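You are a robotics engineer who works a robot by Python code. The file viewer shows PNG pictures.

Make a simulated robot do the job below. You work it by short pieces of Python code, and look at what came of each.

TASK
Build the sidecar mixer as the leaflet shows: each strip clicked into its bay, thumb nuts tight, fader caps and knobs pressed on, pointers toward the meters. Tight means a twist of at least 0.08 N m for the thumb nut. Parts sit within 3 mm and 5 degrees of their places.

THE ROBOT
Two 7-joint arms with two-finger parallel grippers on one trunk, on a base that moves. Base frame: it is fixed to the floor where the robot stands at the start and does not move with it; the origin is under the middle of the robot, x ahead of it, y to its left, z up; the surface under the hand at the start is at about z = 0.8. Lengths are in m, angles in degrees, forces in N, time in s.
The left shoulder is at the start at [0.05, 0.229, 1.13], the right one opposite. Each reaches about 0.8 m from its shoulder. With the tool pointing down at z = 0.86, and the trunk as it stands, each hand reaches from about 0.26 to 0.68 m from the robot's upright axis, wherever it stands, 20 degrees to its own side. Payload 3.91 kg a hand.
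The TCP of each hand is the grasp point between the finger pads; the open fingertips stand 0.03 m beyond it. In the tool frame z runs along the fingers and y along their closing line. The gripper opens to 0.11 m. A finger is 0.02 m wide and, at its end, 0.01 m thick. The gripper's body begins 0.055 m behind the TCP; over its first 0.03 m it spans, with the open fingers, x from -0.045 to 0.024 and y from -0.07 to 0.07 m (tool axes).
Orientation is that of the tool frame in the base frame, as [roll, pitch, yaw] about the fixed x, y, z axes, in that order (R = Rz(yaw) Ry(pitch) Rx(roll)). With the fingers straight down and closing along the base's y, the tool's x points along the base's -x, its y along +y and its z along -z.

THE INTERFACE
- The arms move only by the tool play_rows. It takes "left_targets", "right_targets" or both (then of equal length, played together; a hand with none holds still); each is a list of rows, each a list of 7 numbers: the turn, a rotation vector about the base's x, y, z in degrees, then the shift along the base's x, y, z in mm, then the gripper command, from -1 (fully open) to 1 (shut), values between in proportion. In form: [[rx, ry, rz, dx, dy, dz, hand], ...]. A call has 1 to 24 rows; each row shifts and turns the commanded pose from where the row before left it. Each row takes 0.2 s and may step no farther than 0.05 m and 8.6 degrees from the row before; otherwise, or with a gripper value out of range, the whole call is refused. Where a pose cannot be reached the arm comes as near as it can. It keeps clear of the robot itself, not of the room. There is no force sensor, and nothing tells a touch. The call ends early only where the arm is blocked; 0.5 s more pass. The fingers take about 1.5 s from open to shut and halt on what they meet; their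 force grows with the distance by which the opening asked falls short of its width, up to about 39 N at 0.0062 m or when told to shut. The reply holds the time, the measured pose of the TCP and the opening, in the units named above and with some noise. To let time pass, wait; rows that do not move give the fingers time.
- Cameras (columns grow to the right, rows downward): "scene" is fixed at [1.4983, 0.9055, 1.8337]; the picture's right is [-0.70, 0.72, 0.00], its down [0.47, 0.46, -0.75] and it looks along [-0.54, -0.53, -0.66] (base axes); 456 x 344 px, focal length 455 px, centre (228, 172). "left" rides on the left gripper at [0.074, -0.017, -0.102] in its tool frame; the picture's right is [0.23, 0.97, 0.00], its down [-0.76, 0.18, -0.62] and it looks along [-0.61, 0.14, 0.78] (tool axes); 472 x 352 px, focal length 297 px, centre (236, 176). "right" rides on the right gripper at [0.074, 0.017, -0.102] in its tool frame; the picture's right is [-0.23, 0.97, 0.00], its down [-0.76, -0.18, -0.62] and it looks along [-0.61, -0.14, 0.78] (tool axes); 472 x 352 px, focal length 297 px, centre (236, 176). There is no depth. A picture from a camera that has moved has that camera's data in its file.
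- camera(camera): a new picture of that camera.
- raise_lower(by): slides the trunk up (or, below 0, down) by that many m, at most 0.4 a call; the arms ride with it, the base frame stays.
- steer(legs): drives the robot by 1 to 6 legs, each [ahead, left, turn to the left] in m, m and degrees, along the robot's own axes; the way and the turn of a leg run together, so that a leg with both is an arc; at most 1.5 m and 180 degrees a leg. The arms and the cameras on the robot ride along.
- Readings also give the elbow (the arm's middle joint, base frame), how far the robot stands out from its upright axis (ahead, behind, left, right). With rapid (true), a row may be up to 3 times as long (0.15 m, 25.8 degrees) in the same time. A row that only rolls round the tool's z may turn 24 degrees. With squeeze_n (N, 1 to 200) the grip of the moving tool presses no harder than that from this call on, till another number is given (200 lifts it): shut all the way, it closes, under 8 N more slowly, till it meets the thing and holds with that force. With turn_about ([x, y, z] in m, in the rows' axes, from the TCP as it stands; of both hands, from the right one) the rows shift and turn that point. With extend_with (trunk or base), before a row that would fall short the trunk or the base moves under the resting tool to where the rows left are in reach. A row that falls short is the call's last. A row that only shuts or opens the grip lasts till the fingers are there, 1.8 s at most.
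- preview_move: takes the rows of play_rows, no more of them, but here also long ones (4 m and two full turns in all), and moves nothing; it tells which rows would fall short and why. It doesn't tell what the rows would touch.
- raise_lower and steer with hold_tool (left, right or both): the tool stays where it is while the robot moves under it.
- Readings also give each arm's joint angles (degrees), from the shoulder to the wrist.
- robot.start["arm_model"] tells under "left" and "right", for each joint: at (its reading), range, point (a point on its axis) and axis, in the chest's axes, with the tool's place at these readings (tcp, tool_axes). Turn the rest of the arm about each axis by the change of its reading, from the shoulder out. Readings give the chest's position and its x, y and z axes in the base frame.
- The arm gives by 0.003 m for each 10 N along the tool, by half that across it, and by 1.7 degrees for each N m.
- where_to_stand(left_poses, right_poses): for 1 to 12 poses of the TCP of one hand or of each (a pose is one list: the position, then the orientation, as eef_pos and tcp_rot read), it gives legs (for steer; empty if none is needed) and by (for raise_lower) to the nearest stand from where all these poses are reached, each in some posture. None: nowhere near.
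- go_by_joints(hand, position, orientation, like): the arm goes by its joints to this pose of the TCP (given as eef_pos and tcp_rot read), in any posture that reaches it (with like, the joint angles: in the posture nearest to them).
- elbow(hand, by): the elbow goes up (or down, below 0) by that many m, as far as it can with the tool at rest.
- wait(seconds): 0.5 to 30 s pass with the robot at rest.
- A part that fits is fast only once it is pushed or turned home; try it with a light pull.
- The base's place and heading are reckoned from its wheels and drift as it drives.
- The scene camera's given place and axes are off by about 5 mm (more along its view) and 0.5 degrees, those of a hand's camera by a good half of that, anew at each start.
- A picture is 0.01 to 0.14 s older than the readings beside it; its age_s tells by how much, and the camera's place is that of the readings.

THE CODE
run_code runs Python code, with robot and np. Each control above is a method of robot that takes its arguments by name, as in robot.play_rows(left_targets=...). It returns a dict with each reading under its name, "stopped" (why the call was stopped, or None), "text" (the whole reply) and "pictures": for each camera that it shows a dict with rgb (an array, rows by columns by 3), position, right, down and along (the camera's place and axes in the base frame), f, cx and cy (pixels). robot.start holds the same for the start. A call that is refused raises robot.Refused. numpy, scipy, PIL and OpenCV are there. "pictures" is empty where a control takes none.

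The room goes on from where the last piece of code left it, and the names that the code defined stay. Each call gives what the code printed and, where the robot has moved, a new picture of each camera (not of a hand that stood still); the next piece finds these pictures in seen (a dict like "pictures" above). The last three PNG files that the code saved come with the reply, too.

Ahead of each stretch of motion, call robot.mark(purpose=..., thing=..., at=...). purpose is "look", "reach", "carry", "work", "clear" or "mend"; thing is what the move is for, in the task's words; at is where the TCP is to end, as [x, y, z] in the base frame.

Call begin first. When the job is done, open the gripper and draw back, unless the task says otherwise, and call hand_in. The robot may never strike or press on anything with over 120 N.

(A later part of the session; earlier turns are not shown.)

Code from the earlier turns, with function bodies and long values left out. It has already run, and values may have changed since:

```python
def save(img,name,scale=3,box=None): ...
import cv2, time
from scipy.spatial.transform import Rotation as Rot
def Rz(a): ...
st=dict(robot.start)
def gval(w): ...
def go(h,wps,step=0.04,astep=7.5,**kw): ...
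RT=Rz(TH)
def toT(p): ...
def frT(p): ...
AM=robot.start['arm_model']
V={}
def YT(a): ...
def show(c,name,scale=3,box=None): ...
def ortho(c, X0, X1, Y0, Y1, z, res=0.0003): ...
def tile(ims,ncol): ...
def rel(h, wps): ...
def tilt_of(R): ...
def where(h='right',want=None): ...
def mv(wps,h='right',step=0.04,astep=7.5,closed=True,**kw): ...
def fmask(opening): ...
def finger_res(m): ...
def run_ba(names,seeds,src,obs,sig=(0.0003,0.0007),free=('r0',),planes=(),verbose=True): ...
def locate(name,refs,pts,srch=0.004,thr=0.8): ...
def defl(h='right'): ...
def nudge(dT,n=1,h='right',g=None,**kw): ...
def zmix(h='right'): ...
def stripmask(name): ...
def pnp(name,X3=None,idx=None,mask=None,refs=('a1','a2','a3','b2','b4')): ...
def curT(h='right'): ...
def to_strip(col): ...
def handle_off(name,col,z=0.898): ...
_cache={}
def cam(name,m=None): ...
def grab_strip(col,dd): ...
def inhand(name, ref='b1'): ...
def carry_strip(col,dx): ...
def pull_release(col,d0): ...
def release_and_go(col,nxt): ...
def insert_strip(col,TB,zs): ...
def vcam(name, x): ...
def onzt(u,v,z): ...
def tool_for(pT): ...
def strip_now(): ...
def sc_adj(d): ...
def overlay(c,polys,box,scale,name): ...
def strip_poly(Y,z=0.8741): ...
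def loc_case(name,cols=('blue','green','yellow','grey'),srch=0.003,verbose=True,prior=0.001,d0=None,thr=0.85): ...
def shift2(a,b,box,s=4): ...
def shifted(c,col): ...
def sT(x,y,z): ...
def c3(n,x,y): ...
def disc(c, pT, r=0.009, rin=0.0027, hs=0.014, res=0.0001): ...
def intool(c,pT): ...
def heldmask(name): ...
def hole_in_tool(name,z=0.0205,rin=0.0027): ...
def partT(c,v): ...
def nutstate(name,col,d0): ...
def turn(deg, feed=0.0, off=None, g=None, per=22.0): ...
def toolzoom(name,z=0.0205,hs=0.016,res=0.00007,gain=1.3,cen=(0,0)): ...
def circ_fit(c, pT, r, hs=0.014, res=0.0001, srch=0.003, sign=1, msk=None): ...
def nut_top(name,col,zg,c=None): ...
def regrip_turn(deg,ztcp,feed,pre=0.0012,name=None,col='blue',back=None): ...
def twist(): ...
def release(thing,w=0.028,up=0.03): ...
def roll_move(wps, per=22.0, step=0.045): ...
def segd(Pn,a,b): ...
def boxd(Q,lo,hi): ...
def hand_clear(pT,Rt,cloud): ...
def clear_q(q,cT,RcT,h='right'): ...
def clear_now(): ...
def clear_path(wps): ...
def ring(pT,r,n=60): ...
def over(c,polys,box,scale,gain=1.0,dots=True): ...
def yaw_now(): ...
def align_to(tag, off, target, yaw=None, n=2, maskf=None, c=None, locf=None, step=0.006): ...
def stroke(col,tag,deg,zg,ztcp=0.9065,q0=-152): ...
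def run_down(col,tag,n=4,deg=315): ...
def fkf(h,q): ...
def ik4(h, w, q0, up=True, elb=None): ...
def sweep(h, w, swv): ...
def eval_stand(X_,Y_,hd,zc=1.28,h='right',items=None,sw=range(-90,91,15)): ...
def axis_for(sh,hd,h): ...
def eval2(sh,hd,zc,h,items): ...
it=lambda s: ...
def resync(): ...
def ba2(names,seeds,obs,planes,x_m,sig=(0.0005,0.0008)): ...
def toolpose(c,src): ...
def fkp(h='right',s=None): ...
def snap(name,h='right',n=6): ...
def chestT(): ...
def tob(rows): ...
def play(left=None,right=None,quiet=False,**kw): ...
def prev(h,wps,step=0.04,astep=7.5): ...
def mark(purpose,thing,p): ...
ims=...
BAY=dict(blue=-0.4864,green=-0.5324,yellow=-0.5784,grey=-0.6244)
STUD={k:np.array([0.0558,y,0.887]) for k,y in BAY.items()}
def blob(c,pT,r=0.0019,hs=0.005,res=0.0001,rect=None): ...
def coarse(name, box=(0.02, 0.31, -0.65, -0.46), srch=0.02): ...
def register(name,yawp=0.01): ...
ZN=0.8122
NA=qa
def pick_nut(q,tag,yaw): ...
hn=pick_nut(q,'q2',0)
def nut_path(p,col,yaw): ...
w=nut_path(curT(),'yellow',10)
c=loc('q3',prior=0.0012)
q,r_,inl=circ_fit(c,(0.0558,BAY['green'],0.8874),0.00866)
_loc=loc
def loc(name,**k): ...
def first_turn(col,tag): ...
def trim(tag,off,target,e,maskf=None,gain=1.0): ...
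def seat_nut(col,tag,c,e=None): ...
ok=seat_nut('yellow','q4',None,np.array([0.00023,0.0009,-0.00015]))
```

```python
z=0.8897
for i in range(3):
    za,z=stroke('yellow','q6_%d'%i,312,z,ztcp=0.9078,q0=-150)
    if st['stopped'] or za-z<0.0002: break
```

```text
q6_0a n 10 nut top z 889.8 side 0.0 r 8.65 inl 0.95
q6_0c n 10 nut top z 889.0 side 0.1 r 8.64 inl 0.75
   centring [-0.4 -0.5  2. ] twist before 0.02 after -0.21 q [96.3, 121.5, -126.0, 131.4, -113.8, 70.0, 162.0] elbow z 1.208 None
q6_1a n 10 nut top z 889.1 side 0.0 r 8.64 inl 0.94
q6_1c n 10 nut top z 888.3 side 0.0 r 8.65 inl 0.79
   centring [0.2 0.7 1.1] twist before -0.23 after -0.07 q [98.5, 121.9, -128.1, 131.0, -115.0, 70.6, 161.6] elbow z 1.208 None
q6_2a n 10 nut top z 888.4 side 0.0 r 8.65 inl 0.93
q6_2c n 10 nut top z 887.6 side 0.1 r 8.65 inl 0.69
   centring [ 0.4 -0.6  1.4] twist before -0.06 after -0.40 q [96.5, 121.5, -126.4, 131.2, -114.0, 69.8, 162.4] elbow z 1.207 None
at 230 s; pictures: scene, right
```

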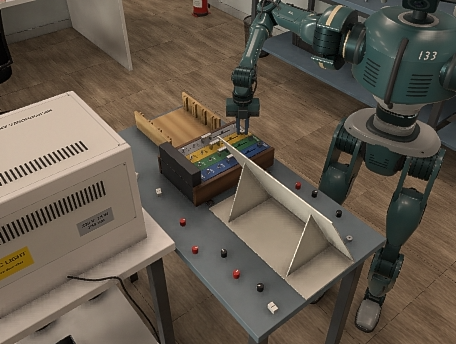

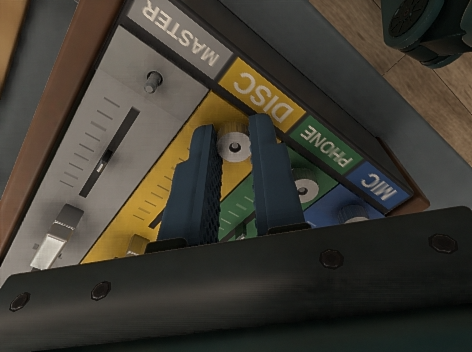

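```python
za,z=stroke('yellow','q6_3',290,0.8876,ztcp=0.9078,q0=-150)
c=loc('q6_3c'); nut_top('q6_3c','green',0.8874,c)
```

```text
q6_3a n 10 nut top z 887.7 side 0.0 r 8.67 inl 0.93
q6_3c n 10 nut top z 886.8 side 0.2 r 8.64 inl 0.84
   centring [-0.2  0.3  0.6] twist before -0.28 after -0.33 q [93.6, 120.2, -125.3, 131.1, -113.9, 67.8, 141.1] elbow z 1.220 None
q6_3c 10 T [  55.1 -578.9  907.9] d [ 0.4 -0.7  1. ] [-0.03  0.01  0.06] res px 0.18
q6_3c n 10 nut top z 887.6 side 3.4 r 9.44 inl 0.59
at 239 s; pictures: scene, right
```

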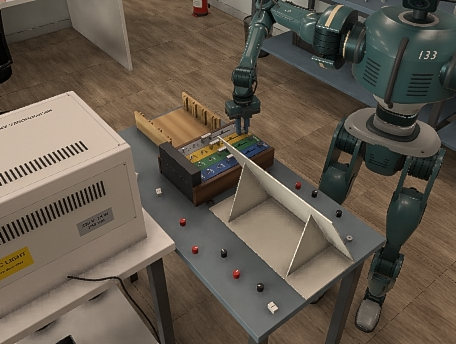

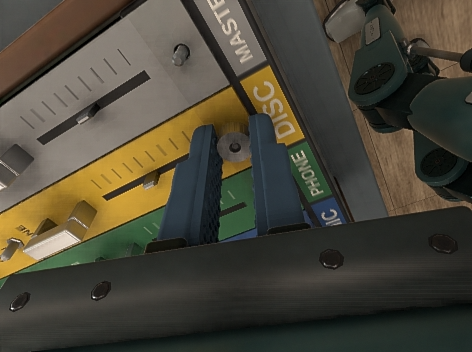

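```python
import inspect
print(where())
```

```text
T mm [  54.7 -578.2  906.9] yaw 73.53 tiltY 0.09 tiltX -0.19 open 16.2 q [  94  120 -125  131 -114   68  141] t 238.6 
None
at 239 s; pictures: none, as the robot has not moved
```

```python
mark('work','thumb nut',frT(np.r_[STUD['yellow'][:2],0.9078]))
za,zc=stroke('yellow','y6',180,0.8874,ztcp=0.9078,q0=-40)
where()
show(V['y6a'],'a.png'); show(V['y6c'],'b.png')
```

```text
y6a n 12 nut top z 887.7 side 0.1 r 8.69 inl 0.96
y6c n 10 nut top z 886.9 side 0.2 r 8.64 inl 0.77
   centring [0.9 1.  0.1] twist before -0.14 after -0.43 q [92.0, 120.1, -123.8, 131.4, -113.5, 67.4, 140.1] elbow z 1.221 None
T mm [  54.5 -579.6  907.3] yaw 74.63 tiltY -0.07 tiltX -0.28 open 16.3 q [  92  120 -124  131 -114   67  140] t 244.1
at 244 s; pictures: scene, a.png, b.png
```

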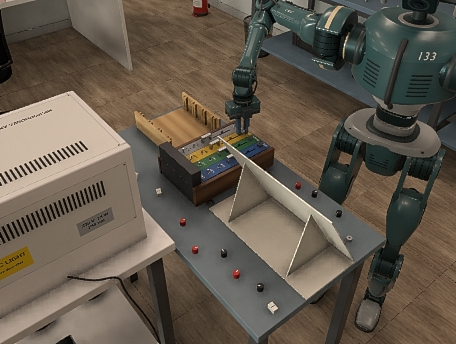

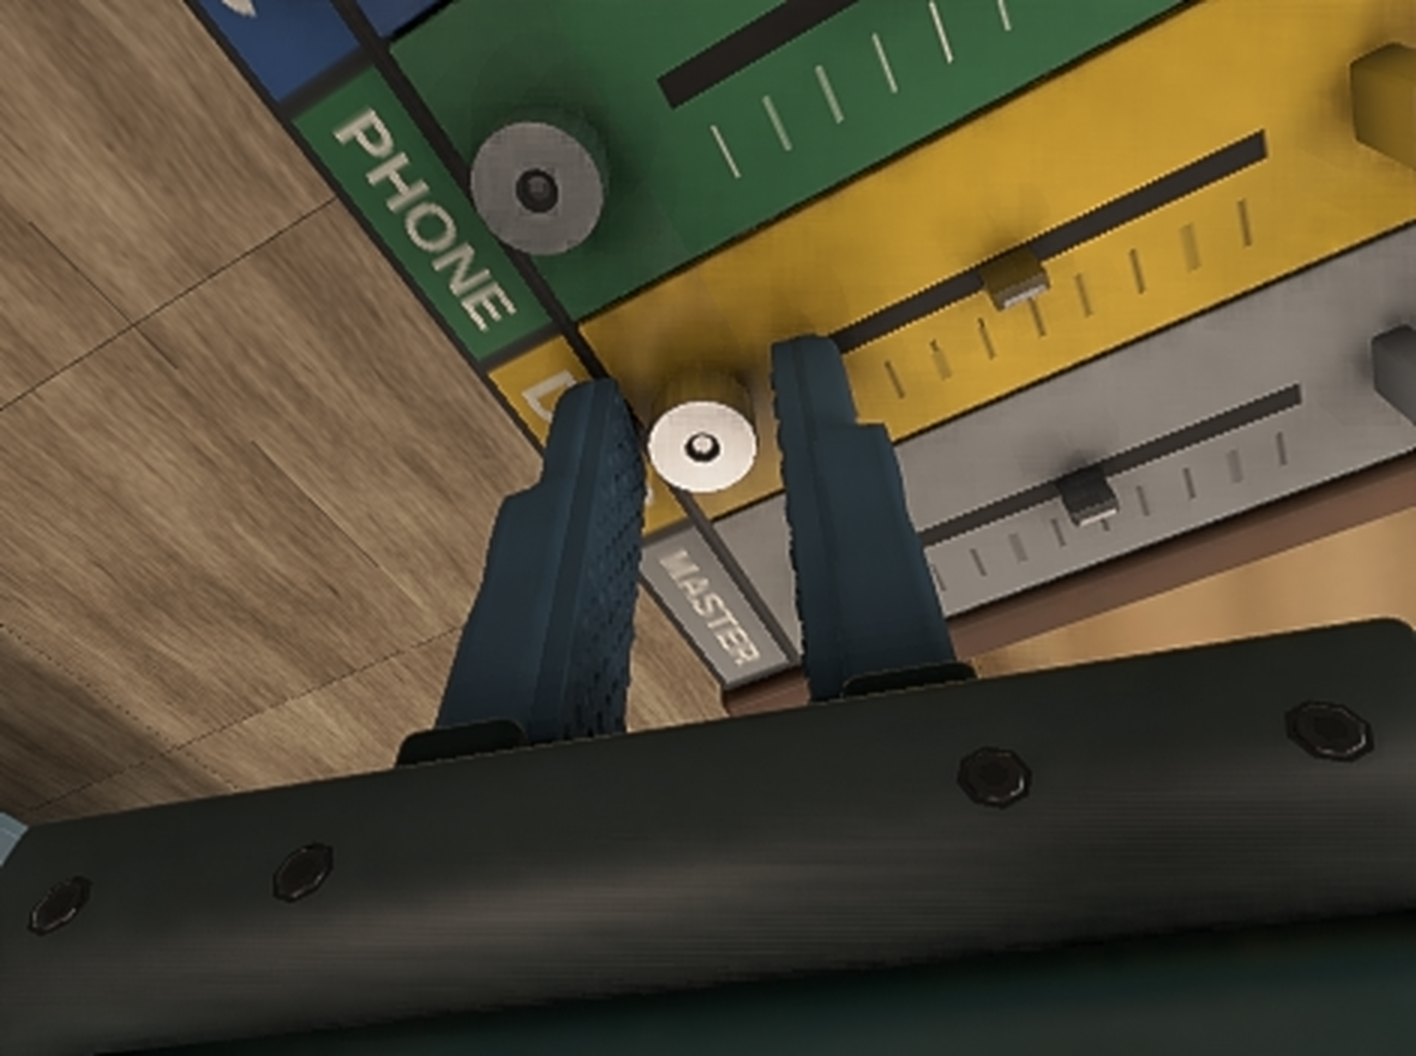

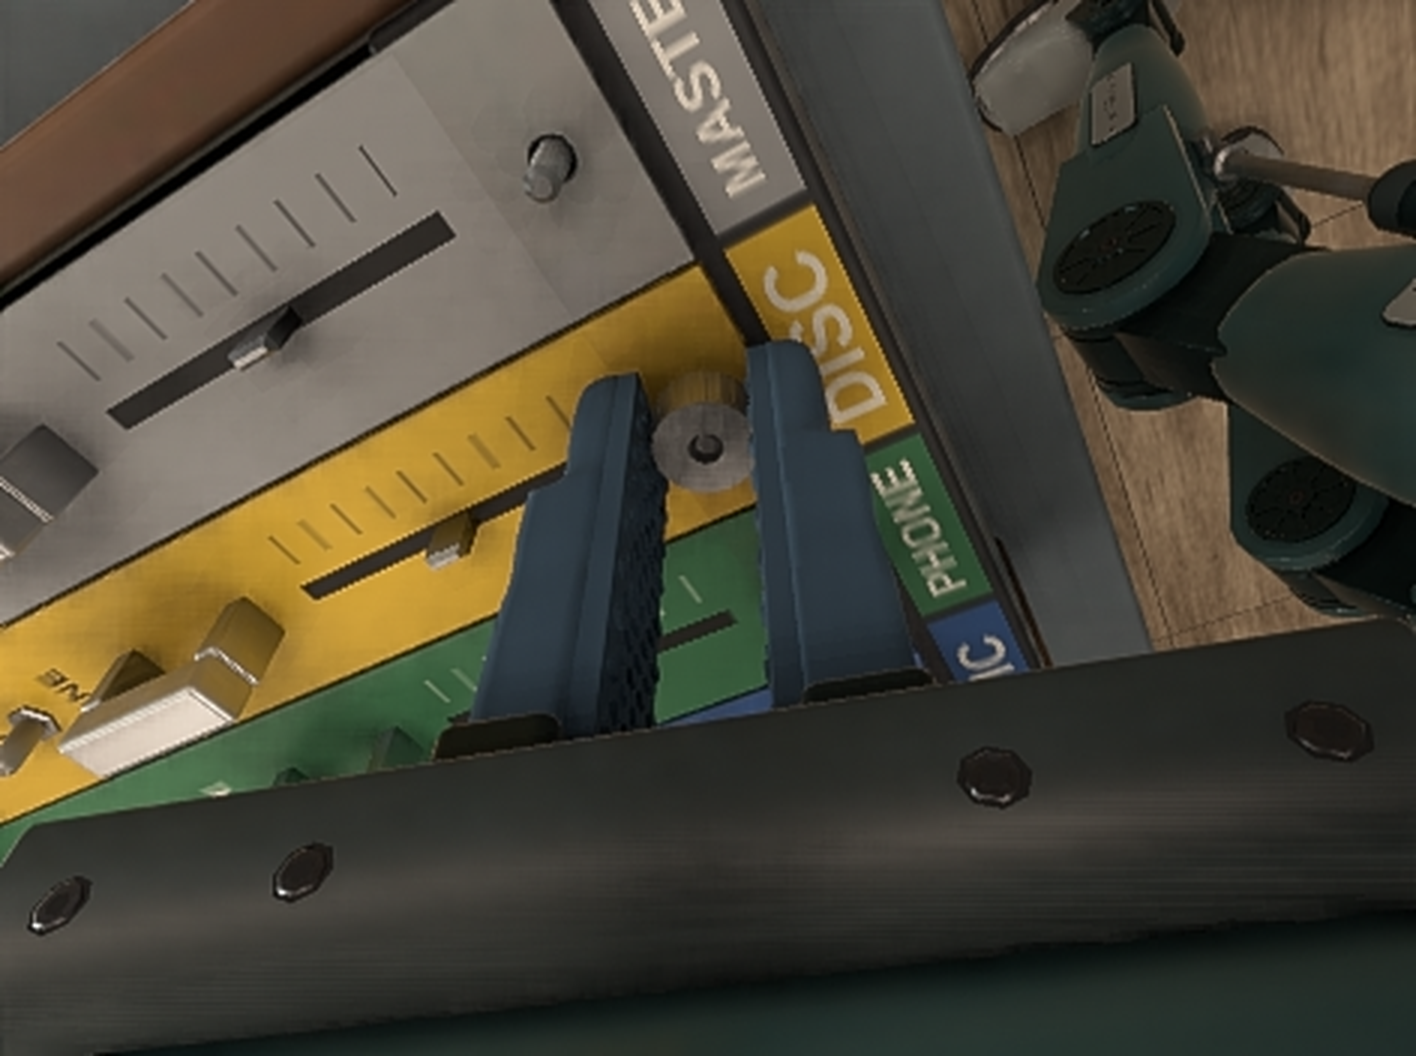

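```python
def nutimg(name,col,z=0.8875):
    c=loc(name,verbose=False); q,r_,inl=circ_fit(c,(STUD[col][0],STUD[col][1],z),0.0086)
    im=ortho(c,q[0]-0.014,q[0]+0.014,q[1]-0.014,q[1]+0.014,z,0.0001).astype(np.float32)
    g=im.mean(2); m=np.hypot(*np.meshgrid(np.arange(280)-140,np.arange(280)-140)); mk=(m>30)&(m<75)
    mu,sd=g[mk].mean(),g[mk].std()
    o=np.clip(128+(g-mu)/sd*35,0,255).astype(np.uint8); o=np.dstack([o]*3).copy(); cv2.putText(o,name,(5,20),0,0.7,(255,0,0),2); return o
ims=[nutimg(n,'yellow') for n in ['q5','q6_0c','q6_1c','q6_2c','q6_3c','y6c','q6_0a','q6_1a','q6_2a','q6_3a','y6a']]
ims+=[nutimg('y6a','green')]
ims+=[nutimg(n,'green') for n in ['o7','o8_0c','o8_1c','o8_2c','o8_3c','o8_3a']]
save(tile(ims,6),'a.png')
for n in ['n9_0a','n9_1a','n9_2a','n9_3a','n9_0c','n9_1c','n9_2c','n9_3c']: nut_top(n,'blue',0.888)
for n in ['o8_0a','o8_1a','o8_2a','o8_3a','o7','o8_0c','o8_1c','o8_2c','o8_3c','y6a']: nut_top(n,'green',0.888)
for n in ['q6_0a','q6_1a','q6_2a','q6_3a','y6a','q5','q6_0c','q6_1c','q6_2c','q6_3c','y6c']: nut_top(n,'yellow',0.888)
```

```text
Traceback (most recent call last):
  File "code99", line 7, in <module>
    ims=[nutimg(n,'yellow') for n in ['q5','q6_0c','q6_1c','q6_2c','q6_3c','y6c','q6_0a','q6_1a','q6_2a','q6_3a','y6a']]
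         ~~~~~~^^^^^^^^^^^^
  File "code99", line 5, in nutimg
    mu,sd=g[mk].mean(),g[mk].std()
          ~^^^^
IndexError: boolean index did not match indexed array along axis 1; size of axis is 281 but size of corresponding boolean axis is 280
at 244 s; pictures: none, as the robot has not moved
```

```python
def nutimg(name,col,z=0.8875):
    c=loc(name,verbose=False); q,r_,inl=circ_fit(c,(STUD[col][0],STUD[col][1],z),0.0086)
    im=ortho(c,q[0]-0.014,q[0]+0.014,q[1]-0.014,q[1]+0.014,z,0.0001).astype(np.float32)[:279,:279]
    g=im.mean(2); m=np.hypot(*np.meshgrid(np.arange(279)-140,np.arange(279)-140)); mk=(m>30)&(m<75)
    mu,sd=g[mk].mean(),g[mk].std()
    o=np.clip(128+(g-mu)/sd*35,0,255).astype(np.uint8); o=np.dstack([o]*3).copy(); cv2.putText(o,name,(5,20),0,0.7,(255,0,0),2); return o
ims=[nutimg(n,'yellow') for n in ['q5','q6_0c','q6_1c','q6_2c','q6_3c','y6c','q6_0a','q6_1a','q6_2a','q6_3a','y6a']]
ims+=[nutimg('y6a','green')]
ims+=[nutimg(n,'green') for n in ['o7','o8_0c','o8_1c','o8_2c','o8_3c','o8_3a']]
save(tile(ims,6),'a.png')
for n in ['n9_0a','n9_1a','n9_2a','n9_3a','n9_0c','n9_1c','n9_2c','n9_3c']: nut_top(n,'blue',0.888)
for n in ['o8_0a','o8_1a','o8_2a','o8_3a','o7','o8_0c','o8_1c','o8_2c','o8_3c','y6a']: nut_top(n,'green',0.888)
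for n in ['q6_0a','q6_1a','q6_2a','q6_3a','y6a','q5','q6_0c','q6_1c','q6_2c','q6_3c','y6c']: nut_top(n,'yellow',0.888)
```

```text
n9_0a n 8 nut top z 889.2 side 0.1 r 8.70 inl 0.99
n9_1a n 8 nut top z 888.5 side 0.1 r 8.67 inl 0.98
n9_2a n 8 nut top z 887.7 side 0.1 r 8.61 inl 0.97
n9_3a n 8 nut top z 887.4 side 0.1 r 8.61 inl 0.98
n9_0c n 5 nut top z 888.5 side 0.2 r 8.66 inl 0.79
n9_1c n 6 nut top z 887.8 side 0.1 r 8.62 inl 0.86
n9_2c n 5 nut top z 887.4 side 0.1 r 8.59 inl 0.78
n9_3c n 5 nut top z 887.4 side 0.1 r 8.57 inl 0.76
o8_0a n 10 nut top z 889.8 side 0.0 r 8.76 inl 0.99
o8_1a n 9 nut top z 889.1 side 0.0 r 8.71 inl 0.96
o8_2a n 10 nut top z 888.3 side 0.0 r 8.67 inl 0.97
o8_3a n 9 nut top z 887.6 side 0.0 r 8.62 inl 0.99
o7 n 11 nut top z 889.9 side 0.0 r 8.77 inl 0.83
o8_0c n 10 nut top z 889.1 side 0.1 r 8.75 inl 0.80
o8_1c n 9 nut top z 888.5 side 0.0 r 8.68 inl 0.85
o8_2c n 9 nut top z 887.8 side 0.0 r 8.65 inl 0.83
o8_3c n 9 nut top z 887.4 side 0.0 r 8.60 inl 0.84
y6a n 12 nut top z 887.6 side 0.0 r 8.58 inl 1.00
q6_0a n 10 nut top z 889.8 side 0.0 r 8.77 inl 0.94
q6_1a n 10 nut top z 889.1 side 0.0 r 8.72 inl 0.97
q6_2a n 10 nut top z 888.4 side 0.0 r 8.68 inl 0.93
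q6_3a n 10 nut top z 887.7 side 0.0 r 8.64 inl 0.93
y6a n 12 nut top z 887.7 side 0.1 r 8.65 inl 0.96
q5 n 11 nut top z 889.7 side 0.0 r 8.78 inl 0.82
q6_0c n 10 nut top z 889.0 side 0.0 r 8.72 inl 0.76
q6_1c n 10 nut top z 888.3 side 0.0 r 8.69 inl 0.77
q6_2c n 10 nut top z 887.6 side 0.1 r 8.64 inl 0.71
q6_3c n 10 nut top z 886.8 side 0.2 r 8.58 inl 0.83
y6c n 10 nut top z 886.9 side 0.2 r 8.58 inl 0.76
at 244 s; pictures: none, as the robot has not moved
```

```python
save(tile(ims,6),'cmp.png')
for n in ['q6_3c','y6c','q6_2c','o8_3c','n9_3c']:
    print(n, V[n]['st']['right_joint angles'])
```

```text
q6_3c [93.6, 120.2, -125.3, 131.1, -113.9, 67.8, 141.1]
y6c [92.0, 120.1, -123.8, 131.4, -113.5, 67.4, 140.1]
q6_2c [96.5, 121.5, -126.4, 131.2, -114.0, 69.8, 162.4]
o8_3c [57.2, 51.1, -64.1, 138.1, -104.1, 104.6, 163.0]
n9_3c [67.6, 44.7, -73.0, 129.9, -101.6, 100.6, 164.3]
at 244 s; pictures: none, as the robot has not moved
```

```python
from PIL import Image
Image.fromarray(tile(ims,6)).save('cmp2.png')
```

```text
at 244 s; pictures: cmp2.png
```

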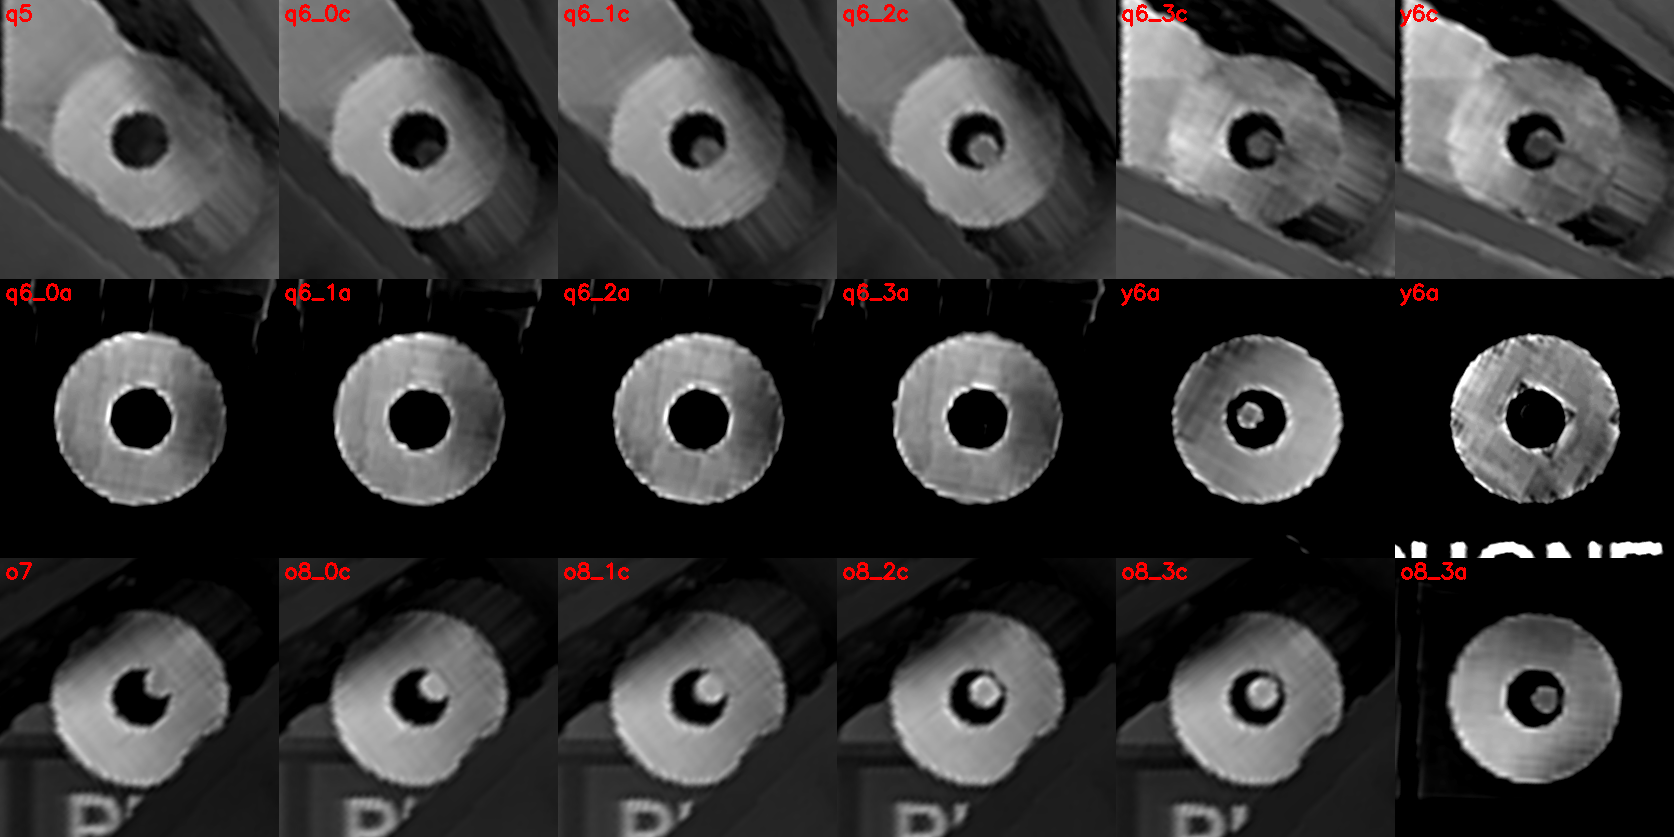

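```python
def tw_avg(n=8):
    o=[]
    for i in range(n):
        _cache.clear(); o.append(twist())
    return np.mean(o),np.std(o)
print('now',tw_avg(),st['right_joint angles'])
go('right',[dict(g=1.0,n=1)],quiet=True,squeeze_n=22)
turn(20,0,None,per=10); t1=tw_avg(); print('after',t1,st['right_joint angles']); snap('y7c'); V['y7c']['mask']=heldmask('y7c'); c1=loc('y7c',verbose=False)
release('thumb nut',0.03); t2=tw_avg(); print('open',t2,st['right_joint angles']); snap('y7o'); V['y7o']['mask']=heldmask('y7o'); c2=loc('y7o',verbose=False)
print('vision yaw change',np.degrees(Rot.from_matrix(c2['tp'][1]@c1['tp'][1].T).as_rotvec()))
nut_top('y7o','yellow',0.8875); where()
```

```text
now (np.float64(-0.42750055643381735), np.float64(0.0)) [92.0, 120.1, -123.8, 131.4, -113.5, 67.4, 140.1]
after (np.float64(-0.411776866716875), np.float64(0.0)) [95.8, 121.3, -126.1, 131.3, -114.2, 69.5, 159.2]
open (np.float64(-0.34327807494241425), np.float64(0.0)) [95.9, 121.2, -126.2, 131.3, -114.3, 69.4, 159.2]
vision yaw change [ 0.0083 -0.0934  0.0575]
y7o n 9 nut top z 887.0 side 0.1 r 8.61 inl 0.96
T mm [  54.8 -578.5  907.2] yaw 54.71 tiltY -0.02 tiltX -0.24 open 29.8 q [  96  121 -126  131 -114   69  159] t 245.9
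at 246 s; pictures: scene, right
```

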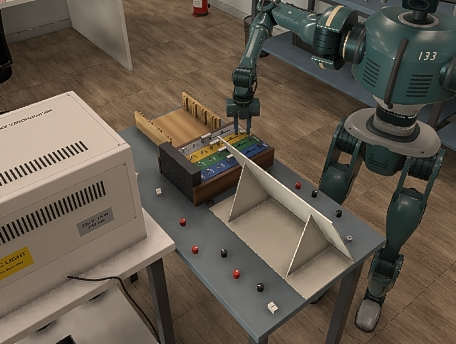

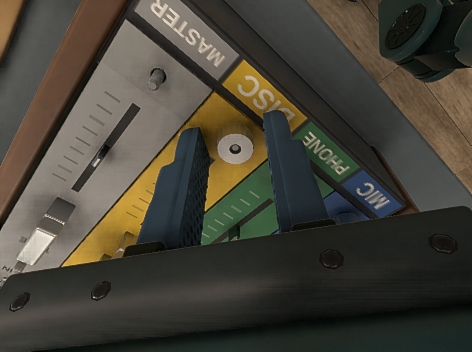

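```python
from scipy.ndimage import map_coordinates
def nutpol(name,col,z=0.8875,plot=False):
    c=loc(name,verbose=False); q,r_,inl=circ_fit(c,(STUD[col][0],STUD[col][1],z),0.0086)
    res=0.00005; hs=0.012
    im=ortho(c,q[0]-hs,q[0]+hs,q[1]-hs,q[1]+hs,z,res).astype(np.float32); g=cv2.GaussianBlur(im.mean(2),(0,0),2)
    th=np.linspace(0,2*np.pi,360,endpoint=False); cx=hs/res; out=[]
    for r0,sg in ((r_,1),(0.003,-1)):
        t=np.arange(-0.0007/res,0.0007/res+0.1,0.25); rr=[]; ww=[]
        for a in th:
            pr=map_coordinates(g,[cx+(r0/res+t)*np.sin(a),cx+(r0/res+t)*np.cos(a)],order=1); dg=np.clip(-sg*np.gradient(pr),0,None)**2
            rr.append((dg*t).sum()/(dg.sum()+1e-9)*res); ww.append(dg.sum())
        rr=np.array(rr); rr-=cv2.GaussianBlur(np.r_[rr,rr,rr][None],(0,0),20)[0][360:720]; rr=np.clip(rr,-0.0002,0.0002)
        F=np.fft.rfft(rr)/180; out.append(F)
    return out,im
P={}
for n in ['q6_0a','q6_1a','q6_2a','q6_3a','y6a','y7o']:
    (Fo,Fi),im=nutpol(n,'yellow'); P[n]=(Fo,Fi,im)
    ko=np.argsort(-np.abs(Fo[:40]))[:3]; ki=np.argsort(-np.abs(Fi[:40]))[:3]
    print(n,'outer',[(int(k),round(abs(Fo[k])*1e6),round(np.degrees(-np.angle(Fo[k]))/k,1)) for k in ko],'inner',[(int(k),round(abs(Fi[k])*1e6),round(np.degrees(-np.angle(Fi[k]))/k,1)) for k in ki])
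Image.fromarray(tile([P[n][2].astype(np.uint8) for n in P],3)).save('cmp2.png')
```

```text
q6_0a outer [(7, 29, np.float64(3.9)), (9, 25, np.float64(17.8)), (10, 25, np.float64(9.0))] inner [(7, 29, np.float64(21.9)), (9, 27, np.float64(5.2)), (4, 25, np.float64(15.8))]
q6_1a outer [(8, 25, np.float64(-12.7)), (28, 24, np.float64(-3.0)), (7, 21, np.float64(-13.1))] inner [(7, 43, np.float64(-6.5)), (10, 29, np.float64(-8.4)), (9, 24, np.float64(-15.0))]
q6_2a outer [(10, 35, np.float64(10.3)), (24, 27, np.float64(-0.7)), (20, 23, np.float64(3.3))] inner [(6, 33, np.float64(11.0)), (9, 23, np.float64(-14.1)), (5, 19, np.float64(-30.0))]
q6_3a outer [(16, 36, np.float64(7.5)), (24, 31, np.float64(-5.5)), (6, 31, np.float64(28.3))] inner [(7, 30, np.float64(-23.6)), (10, 28, np.float64(11.4)), (9, 25, np.float64(-9.8))]
y6a outer [(18, 30, np.float64(0.8)), (30, 26, np.float64(4.6)), (22, 24, np.float64(5.4))] inner [(9, 43, np.float64(7.3)), (7, 32, np.float64(3.7)), (3, 24, np.float64(-28.2))]
y7o outer [(16, 26, np.float64(-9.9)), (20, 26, np.float64(2.6)), (24, 19, np.float64(4.9))] inner [(5, 38, np.float64(-31.8)), (7, 27, np.float64(6.2)), (4, 24, np.float64(-42.3))]
at 246 s; pictures: cmp2.png
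```

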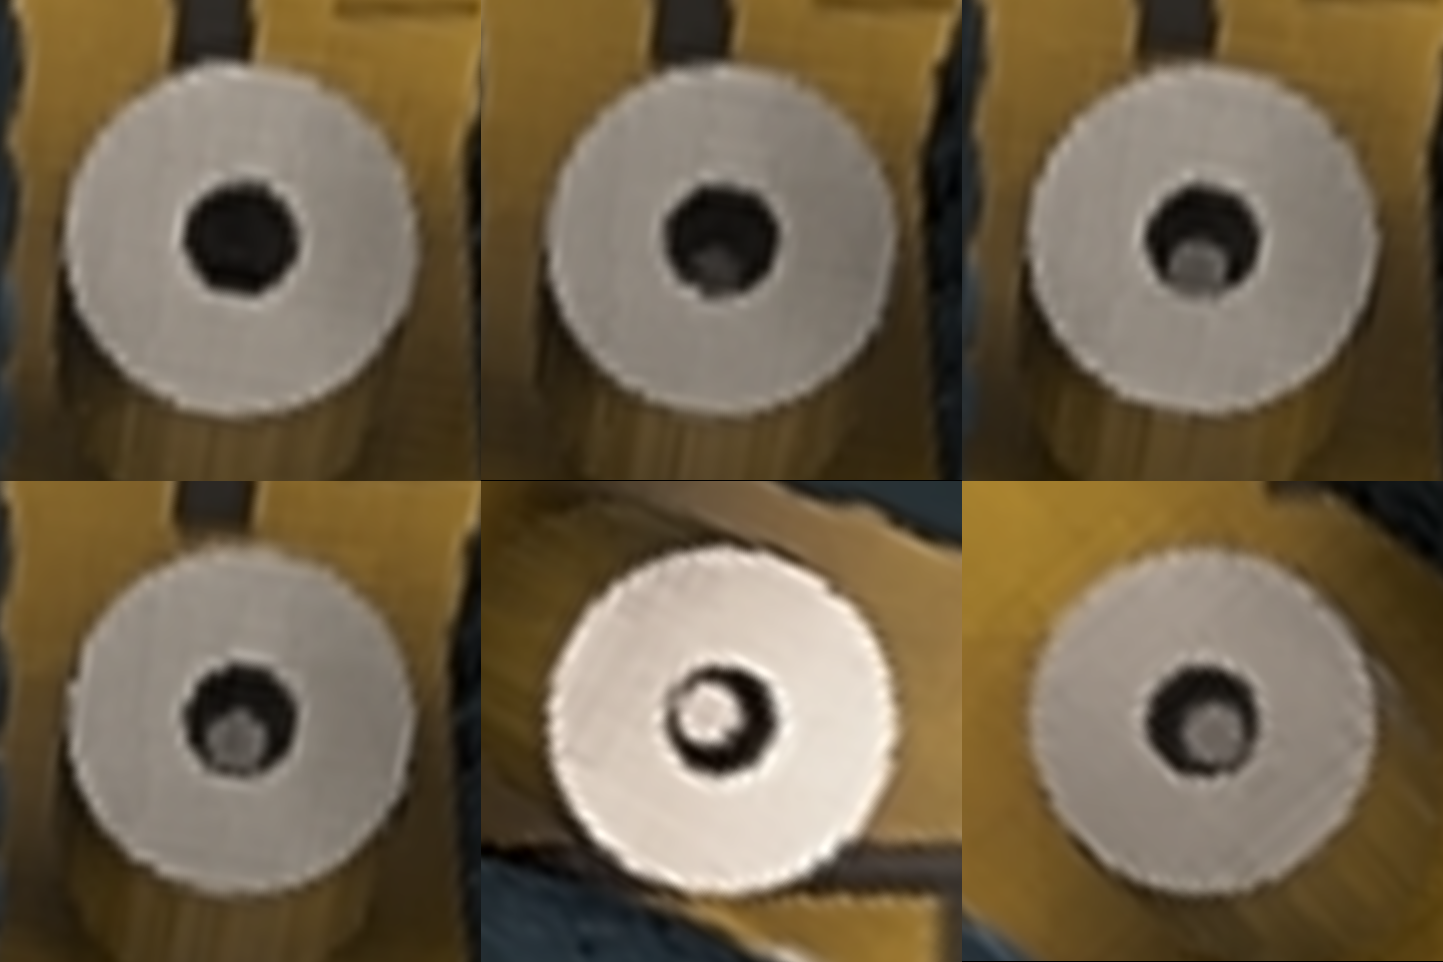

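```python
for n in ['o8_3c','p0','p1','q0','q1','q2h','q2g','q3','q41','q43','q5']:
    s=V[n]['st']; p,R=toolpose(V[n],'est'); print(n,round(s['time'],1),np.round(toT(p)*1000),'yaw',round(np.degrees(np.arctan2(*( -(RT.T@R[:,0]))[1::-1])),1),s['right_joint angles'],np.round(toT(np.array(s['right_elbow'])),3))
```

```text
o8_3c 181.8 [  57. -532.  905.] yaw 143.2 [57.2, 51.1, -64.1, 138.1, -104.1, 104.6, 163.0] [ 0.212 -0.776  1.025]
p0 185.7 [  75. -517.  965.] yaw 18.5 [77.2, 52.2, -70.1, 133.5, -89.0, 102.6, -72.8] [ 0.232 -0.766  1.093]
p1 187.6 [  74. -516. 1075.] yaw 18.3 [77.8, 52.3, -70.8, 133.6, -88.9, 102.1, -72.5] [ 0.232 -0.763  1.201]
q0 191.3 [ 108. -278. 1075.] yaw -9.0 [77.8, 52.3, -70.8, 133.6, -88.9, 102.2, -72.5] [ 0.132 -0.574  1.202]
q1 192.6 [  70. -188.  951.] yaw -0.2 [65.5, 33.1, -85.7, 124.8, -111.9, 93.9, -71.2] [ 0.146 -0.48   1.129]
q2h 194.1 [  94. -163.  849.] yaw 0.3 [58.3, 27.7, -92.8, 107.6, -122.5, 82.7, -79.2] [ 0.134 -0.458  1.09 ]
q2g 196.3 [  94. -164.  833.] yaw -0.1 [56.9, 27.8, -93.4, 105.9, -123.5, 80.6, -79.8] [ 0.129 -0.46   1.082]
q3 199.9 [  54. -581.  932.] yaw 9.8 [57.9, 117.2, -96.9, 133.5, -105.7, 54.6, -151.0] [-0.148 -0.716  1.298]
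q41 200.8 [  56. -576.  924.] yaw 10.2 [57.6, 115.6, -97.7, 132.7, -106.3, 53.4, -150.5] [-0.137 -0.724  1.297]
q43 202.6 [  55. -578.  912.] yaw 10.4 [56.6, 114.1, -99.4, 131.9, -109.4, 51.6, -148.5] [-0.131 -0.721  1.291]
q5 205.9 [  55. -579.  909.] yaw 57.7 [97.0, 121.1, -127.3, 130.7, -114.2, 69.6, 155.8] [-0.186 -0.72   1.213]
at 246 s; pictures: none, as the robot has not moved
```

```python
print(NA, yaw_now())
rows=roll_move([((0.058,-0.576,0.937),0,gval(0.034)),((0.105,-0.48,0.95),100,None),((0.105,-0.35,0.95),105,None),((0.088,-0.16,0.925),100.3,None)],per=20)
print(len(rows)); r=robot.preview_move(right_targets=tob(rows)); print(r['text'])
clear_path([dict(p=frT(p),R=YT(y)) for p,y in [((0.058,-0.576,0.937),55),((0.08,-0.53,0.945),100),((0.105,-0.48,0.95),155),((0.105,-0.41,0.95),210),((0.105,-0.35,0.95),260),((0.1,-0.25,0.94),310),((0.088,-0.16,0.925),0),((0.084,-0.06,0.88),0),((0.084,-0.06,0.833),0)]])
```

```text
[ 0.084  -0.0596  0.8122] 54.714365612716186
18
every row is in reach
[ 0.058 -0.576  0.937] [  96  123 -119  134 -110   75  157] 0.0 {'body': 201, 'motor': 182, 'cam': 266, 'wrist': 200, 'fing': 185, 'fore': 243, 'upper': 401, 'bridge': 204} [-0.2  -0.71  1.21]
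[ 0.08  -0.53   0.945] [  94  112 -118  136 -109   75  125] 0.0 {'body': 123, 'motor': 147, 'cam': 213, 'wrist': 161, 'fing': 117, 'fore': 206, 'upper': 401, 'bridge': 185} [-0.14 -0.72  1.22]
[ 0.105 -0.48   0.95 ] [  94   99 -117  136 -107   75   83] 0.0 {'body': 86, 'motor': 126, 'cam': 124, 'wrist': 120, 'fing': 67, 'fore': 169, 'upper': 389, 'bridge': 163} [-0.06 -0.71  1.23]
[ 0.105 -0.41   0.95 ] [  94   83 -118  138 -108   73   46] 0.0 {'body': 89, 'motor': 119, 'cam': 51, 'wrist': 108, 'fing': 61, 'fore': 160, 'upper': 352, 'bridge': 168} [ 0.02 -0.68  1.23]
[ 0.105 -0.35   0.95 ] [  94   67 -119  136 -107   72    9] 0.0 {'body': 69, 'motor': 107, 'cam': 98, 'wrist': 108, 'fing': 48, 'fore': 160, 'upper': 294, 'bridge': 188} [ 0.08 -0.63  1.24]
[ 0.1  -0.25  0.94] [  93   43 -116  128 -104   70  -25] 0.0 {'body': 71, 'motor': 86, 'cam': 136, 'wrist': 107, 'fing': 50, 'fore': 159, 'upper': 194, 'bridge': 265} [ 0.15 -0.52  1.24]
[ 0.088 -0.16   0.925] [  91   24 -115  116 -101   68  -67] 0.0 {'body': 108, 'motor': 91, 'cam': 173, 'wrist': 110, 'fing': 75, 'fore': 154, 'upper': 152, 'bridge': 318} [ 0.18 -0.42  1.23]
[ 0.084 -0.06   0.88 ] [  83    5 -113   94  -99   67  -70] 0.0 {'body': 89, 'motor': 71, 'cam': 153, 'wrist': 90, 'fing': 56, 'fore': 139, 'upper': 129, 'bridge': 396} [ 0.16 -0.32  1.19]
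[ 0.084 -0.06   0.833] [  78    4 -117   88 -103   63  -71] 0.0 {'body': 65, 'motor': 48, 'cam': 129, 'wrist': 66, 'fing': 37, 'fore': 118, 'upper': 117, 'bridge': 396} [ 0.15 -0.32  1.16]
at 246 s; pictures: scene
```

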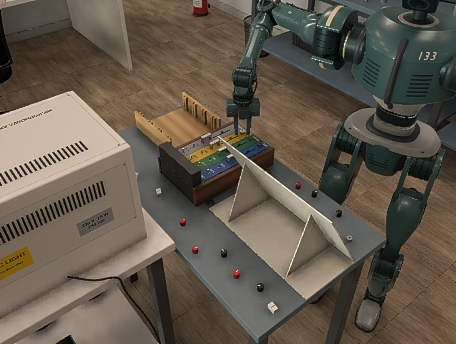

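```python
mark('reach','thumb nut',frT(np.r_[NA[:2],0.833]))
r=play(right=rows,quiet=True,rapid=True); where(); o=clear_now()
if not r['stopped'] and min(o.values())>30:
    hn=pick_nut(NA,'u0',0)
toolzoom('u0g',curT()[2]-ZN) if False else None
show(V['u0g'],'a.png',2)
```

```text
T mm [  85.5 -157.4  924.1] yaw 0.12 tiltY -0.07 tiltX -0.43 open 34.1 q [  91   23 -115  116 -100   68  -67] t 250.1 
clear mm {'body': 109, 'motor': 92, 'cam': 173, 'wrist': 111, 'fing': 76, 'fore': 154, 'upper': 151, 'bridge': 321} elbow [ 0.176 -0.417  1.231]
T mm [ 86.1 -59.7 850.1] yaw 0.05 tiltY 0.03 tiltX 0.37 open 34.1 q [  80    5 -115   90 -102   64  -71] t 251.6 err [ 2.  -0.1 -0.9] 
clear mm {'body': 71, 'motor': 54, 'cam': 136, 'wrist': 73, 'fing': 39, 'fore': 125, 'upper': 119, 'bridge': 395} elbow [ 0.156 -0.322  1.172]
[ 0.0826 -0.0591  0.8122] 0.008613561621317224 0.975
T mm [ 83.5 -61.1 833.6] yaw 0.02 tiltY 0.01 tiltX 0.35 open 34.1 q [  78    4 -117   89 -103   62  -71] t 252.5 err [ 0.9 -2.   0.6] 
T mm [ 83.1 -61.3 833.5] yaw -0.01 tiltY -0.15 tiltX -0.10 open 16.5 q [  78    3 -117   89 -103   63  -70] t 254.1 
in hand [-0.6519 -0.0583 21.3367]
at 254 s; pictures: scene, right, a.png
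```

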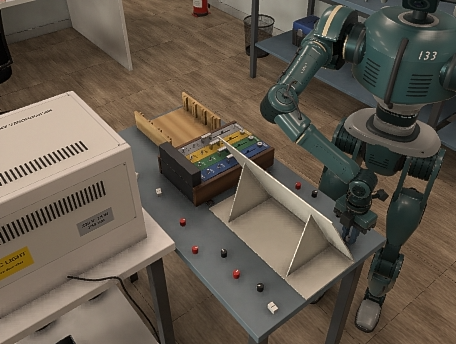

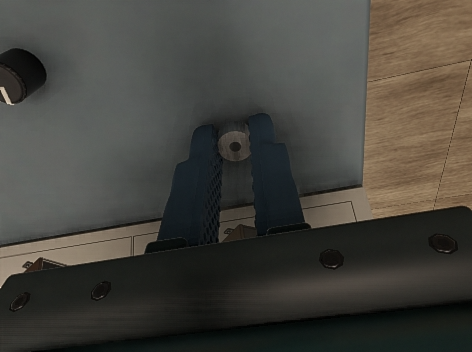

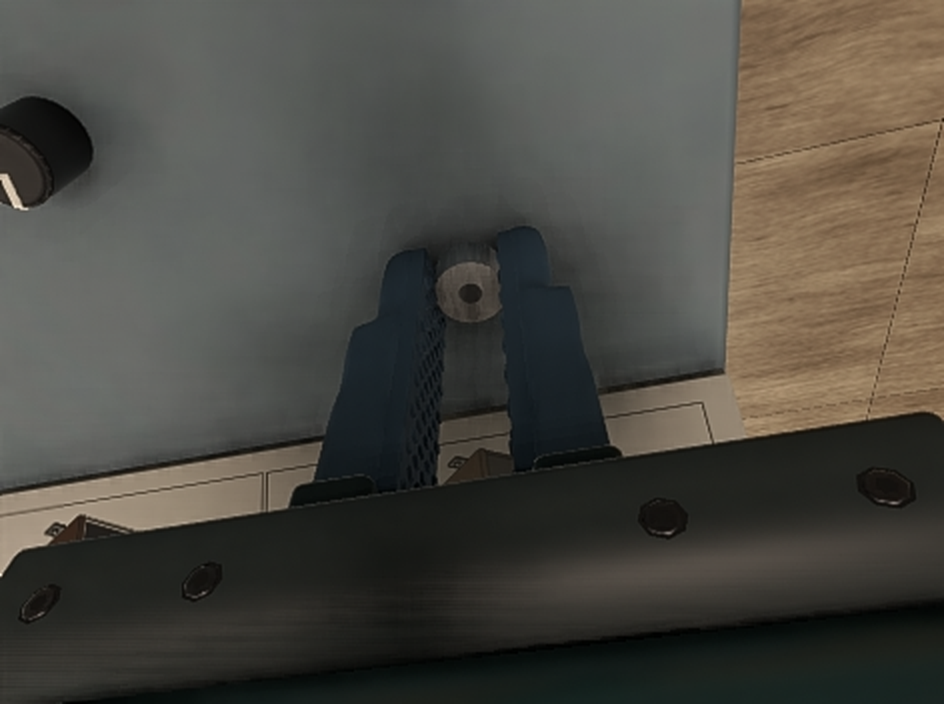

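```python
w=nut_path(curT(),'grey',0); clear_path(w); prev('right',rel('right',w))
```

```text
Traceback (most recent call last):
  File "code108", line 1, in <module>
    w=nut_path(curT(),'grey',0); clear_path(w); prev('right',rel('right',w))
                                 ~~~~~~~~~~^^^
  File "code71", line 28, in clear_path
    q,e=ik('right',RcT.T@(toT(w_['p'])-cT),RcT.T@RT.T@Rw,q); o,el=clear_q(q,cT,RcT); print(np.round(toT(w_['p']),3),np.round(q).astype(int),round(e,2),o,np.round(el,2))
                                                      ^^
UnboundLocalError: cannot access local variable 'Rw' where it is not associated with a value
at 254 s; pictures: none, as the robot has not moved
```

```python
w=nut_path(curT(),'grey',0); w[0]['R']=YT(0); clear_path(w); prev('right',rel('right',w))
```

```text
[ 0.083 -0.061  0.859] [  81    4 -115   92 -101   65  -70] 0.0 {'body': 79, 'motor': 61, 'cam': 143, 'wrist': 80, 'fing': 46, 'fore': 132, 'upper': 124, 'bridge': 396} [ 0.16 -0.32  1.18]
[ 0.092 -0.111  0.91 ] [  88   15 -114  106  -99   67  -69] 0.0 {'body': 97, 'motor': 80, 'cam': 161, 'wrist': 99, 'fing': 64, 'fore': 145, 'upper': 141, 'bridge': 351} [ 0.17 -0.37  1.22]
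[ 0.105 -0.35   0.95 ] [  97   66 -122  136 -107   71  -90] 0.0 {'body': 106, 'motor': 89, 'cam': 171, 'wrist': 108, 'fing': 73, 'fore': 160, 'upper': 294, 'bridge': 204} [ 0.09 -0.63  1.25]
[ 0.11 -0.47  0.95] [  96   96 -120  135 -107   74 -120] 0.0 {'body': 102, 'motor': 89, 'cam': 167, 'wrist': 113, 'fing': 70, 'fore': 162, 'upper': 384, 'bridge': 181} [-0.05 -0.71  1.23]
[ 0.075 -0.604  0.945] [  91  122 -113  128 -105   73 -153] 0.0 {'body': 178, 'motor': 197, 'cam': 245, 'wrist': 212, 'fing': 175, 'fore': 252, 'upper': 401, 'bridge': 211} [-0.19 -0.72  1.23]
[ 0.056 -0.624  0.932] [  89  126 -115  127 -106   70 -158] 0.0 {'body': 199, 'motor': 219, 'cam': 265, 'wrist': 234, 'fing': 198, 'fore': 272, 'upper': 401, 'bridge': 225} [-0.21 -0.71  1.23]
19 every row is in reach
at 254 s; pictures: scene
```

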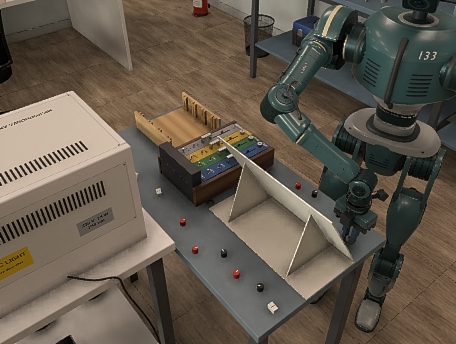

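```python
mark('carry','thumb nut',frT(np.r_[STUD['grey'][:2],0.908]))
w=nut_path(curT(),'grey',8); w[0]['R']=YT(0); mv(w)
snap('u1'); V['u1']['mask']=heldmask('u1'); c=loc('u1'); print(np.round((partT(c,hn)-np.r_[STUD['grey'][:2],0.902])*1000,1), np.round((hole_in_tool('u1',hn[2])-hn)*1000,2))
```

```text
T mm [  53.8 -626.4  932.5] yaw 7.62 tiltY 0.18 tiltX -0.08 open 16.5 q [  94  127 -118  126 -107   72 -166] t 258.4 err [-2.  -2.   0.5] 
u1 16 T [  54.8 -627.1  932.8] d [ 0.9 -0.7  0.3] [-0.01 -0.    0.  ] res px 0.09
[-0.5 -2.7  9.5] [ 0.04 -0.02  0.  ]
at 258 s; pictures: scene, right
```

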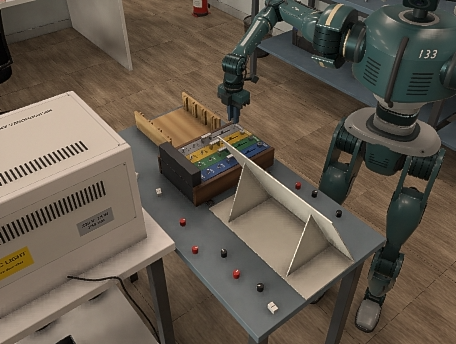

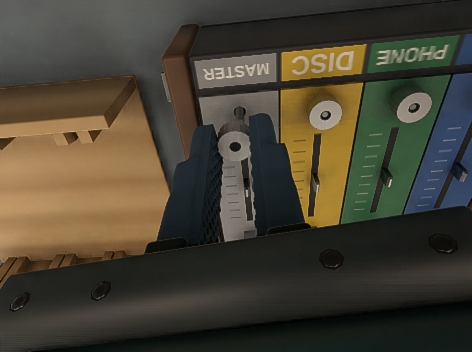

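```python
print(AM['right']['range'][6])
ok=seat_nut('grey','u2',c); print(ok)
if ok: z=first_turn('grey','u3')
```

```text
[-172.0, 172.0]
u21 n 12 err mm [0.64 1.28 0.46] T mm [  55.3 -623.2  923.9] yaw 7.69 tiltY -0.09 tiltX 0.23 open 16.5 q [  94  126 -120  126 -108   70 -166] t 259.2 
u22 n 13 err mm [0.34 0.81 0.2 ] T mm [  54.5 -623.6  923.3] yaw 7.72 tiltY -0.15 tiltX 0.27 open 16.5 q [  94  126 -120  126 -108   70 -166] t 259.6 
u22 n 12 err mm [-0.3  -0.02  0.31] T mm [  54.3 -624.5  923.5] yaw 7.73 tiltY -0.13 tiltX 0.22 open 16.5 q [  94  126 -120  126 -108   70 -166] t 260.1 
u23 n 9 nut top z 890.2 side 0.1 r 8.65 inl 0.90
defl [0.1 0.3 1.9] in hand [-0.  -0.1  0. ]
True
u3 n 6 nut top z 889.5 side 0.0 r 8.65 inl 0.82
327.8 twist -0.35 None
T mm [  54.7 -624.6  910.4] yaw 40.04 tiltY 0.24 tiltX 0.29 open 16.2 q [ 111  132 -129  124 -114   80  157] t 264.2
at 264 s; pictures: scene, right
```

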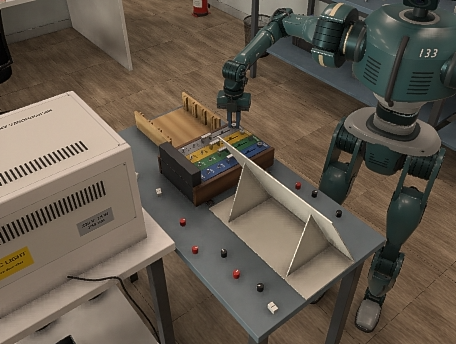

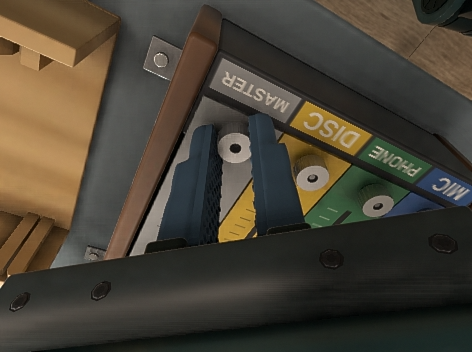

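```python
print(AM['right']['range'])
src=inspect.getsource(stroke).replace("q0=-152)","q0=-152,sq=15)").replace("squeeze_n=15","squeeze_n=sq"); exec(src)
z=0.8895
for i in range(3):
    za,z=stroke('grey','u4_%d'%i,312,z,ztcp=0.9078,q0=-152)
    if st['stopped'] or abs(za-z-0.0007)>0.0006: break
where()
```

```text
[[-66.0, 170.0], [-23.0, 147.0], [-147.0, 147.0], [2.0, 144.0], [-164.0, 164.0], [-115.0, 115.0], [-172.0, 172.0]]
u4_0a n 9 nut top z 889.5 side 0.2 r 8.65 inl 0.92
u4_0c n 5 nut top z 888.8 side 0.1 r 8.71 inl 0.88
   centring [-0.5 -0.2  2. ] twist before -0.31 after -0.42 q [111.5, 132.6, -129.1, 124.2, -114.7, 80.2, 159.7] elbow z 1.157 None
u4_1a n 9 nut top z 888.8 side 0.2 r 8.65 inl 0.99
u4_1c n 6 nut top z 888.1 side 0.0 r 8.69 inl 0.85
   centring [0.8 0.3 1.2] twist before -0.21 after -0.40 q [110.7, 132.4, -128.9, 124.5, -114.7, 79.5, 160.3] elbow z 1.161 None
u4_2a n 9 nut top z 888.2 side 0.2 r 8.67 inl 0.98
u4_2c n 6 nut top z 887.5 side 0.1 r 8.69 inl 0.76
   centring [-0.6 -0.   1.4] twist before -0.53 after -0.83 q [111.4, 132.6, -129.4, 124.3, -115.1, 79.9, 160.3] elbow z 1.158 None
T mm [  54.9 -624.5  907.1] yaw 36.97 tiltY 0.16 tiltX 0.11 open 16.4 q [ 111  133 -129  124 -115   80  160] t 288.3
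at 288 s; pictures: scene, right
```

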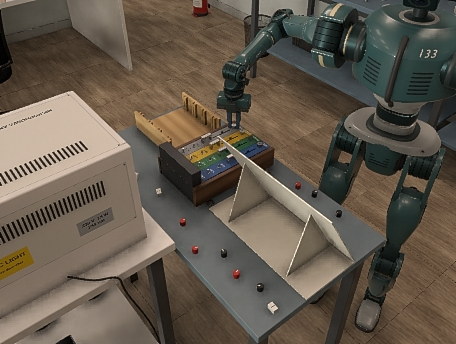

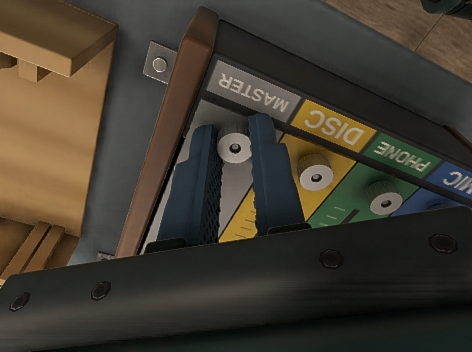

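```python
za,z=stroke('grey','u5',312,0.8875,ztcp=0.9078,q0=-152,sq=22); where()
def studdepth(name,col,z=0.8875):
    c=loc(name,verbose=False); q,r_,inl=circ_fit(c,(STUD[col][0],STUD[col][1],z),0.0086)
    h,rh,ih=circ_fit(c,q,0.0029,hs=0.008,srch=0.001,sign=-1)
    s,rs,is_=circ_fit(c,q,0.0014,hs=0.008,srch=0.0012,sign=1)
    o=toT(c['position']); d=q-o; u=d[:2]/np.linalg.norm(d[:2]); tan=np.linalg.norm(d[:2])/-d[2]
    return ortho(c,q[0]-0.01,q[0]+0.01,q[1]-0.01,q[1]+0.01,z,0.00006)
ims=[studdepth(n,'grey') for n in ['u4_0c','u4_1c','u4_2c','u5c','u4_0a','u4_1a','u4_2a','u5a']]
Image.fromarray(tile(ims,4)).save('cmp2.png')
```

```text
u5a n 9 nut top z 887.5 side 0.2 r 8.67 inl 0.99
u5c n 5 nut top z 887.1 side 0.1 r 8.73 inl 0.84
   centring [0.3 0.2 1.8] twist before -0.64 after -0.67 q [110.5, 132.3, -129.2, 124.4, -115.0, 79.0, 160.6] elbow z 1.163 None
T mm [  55.  -624.3  907.4] yaw 37.03 tiltY -0.06 tiltX 0.03 open 16.2 q [ 110  132 -129  124 -115   79  161] t 296.5
at 296 s; pictures: scene, cmp2.png
```

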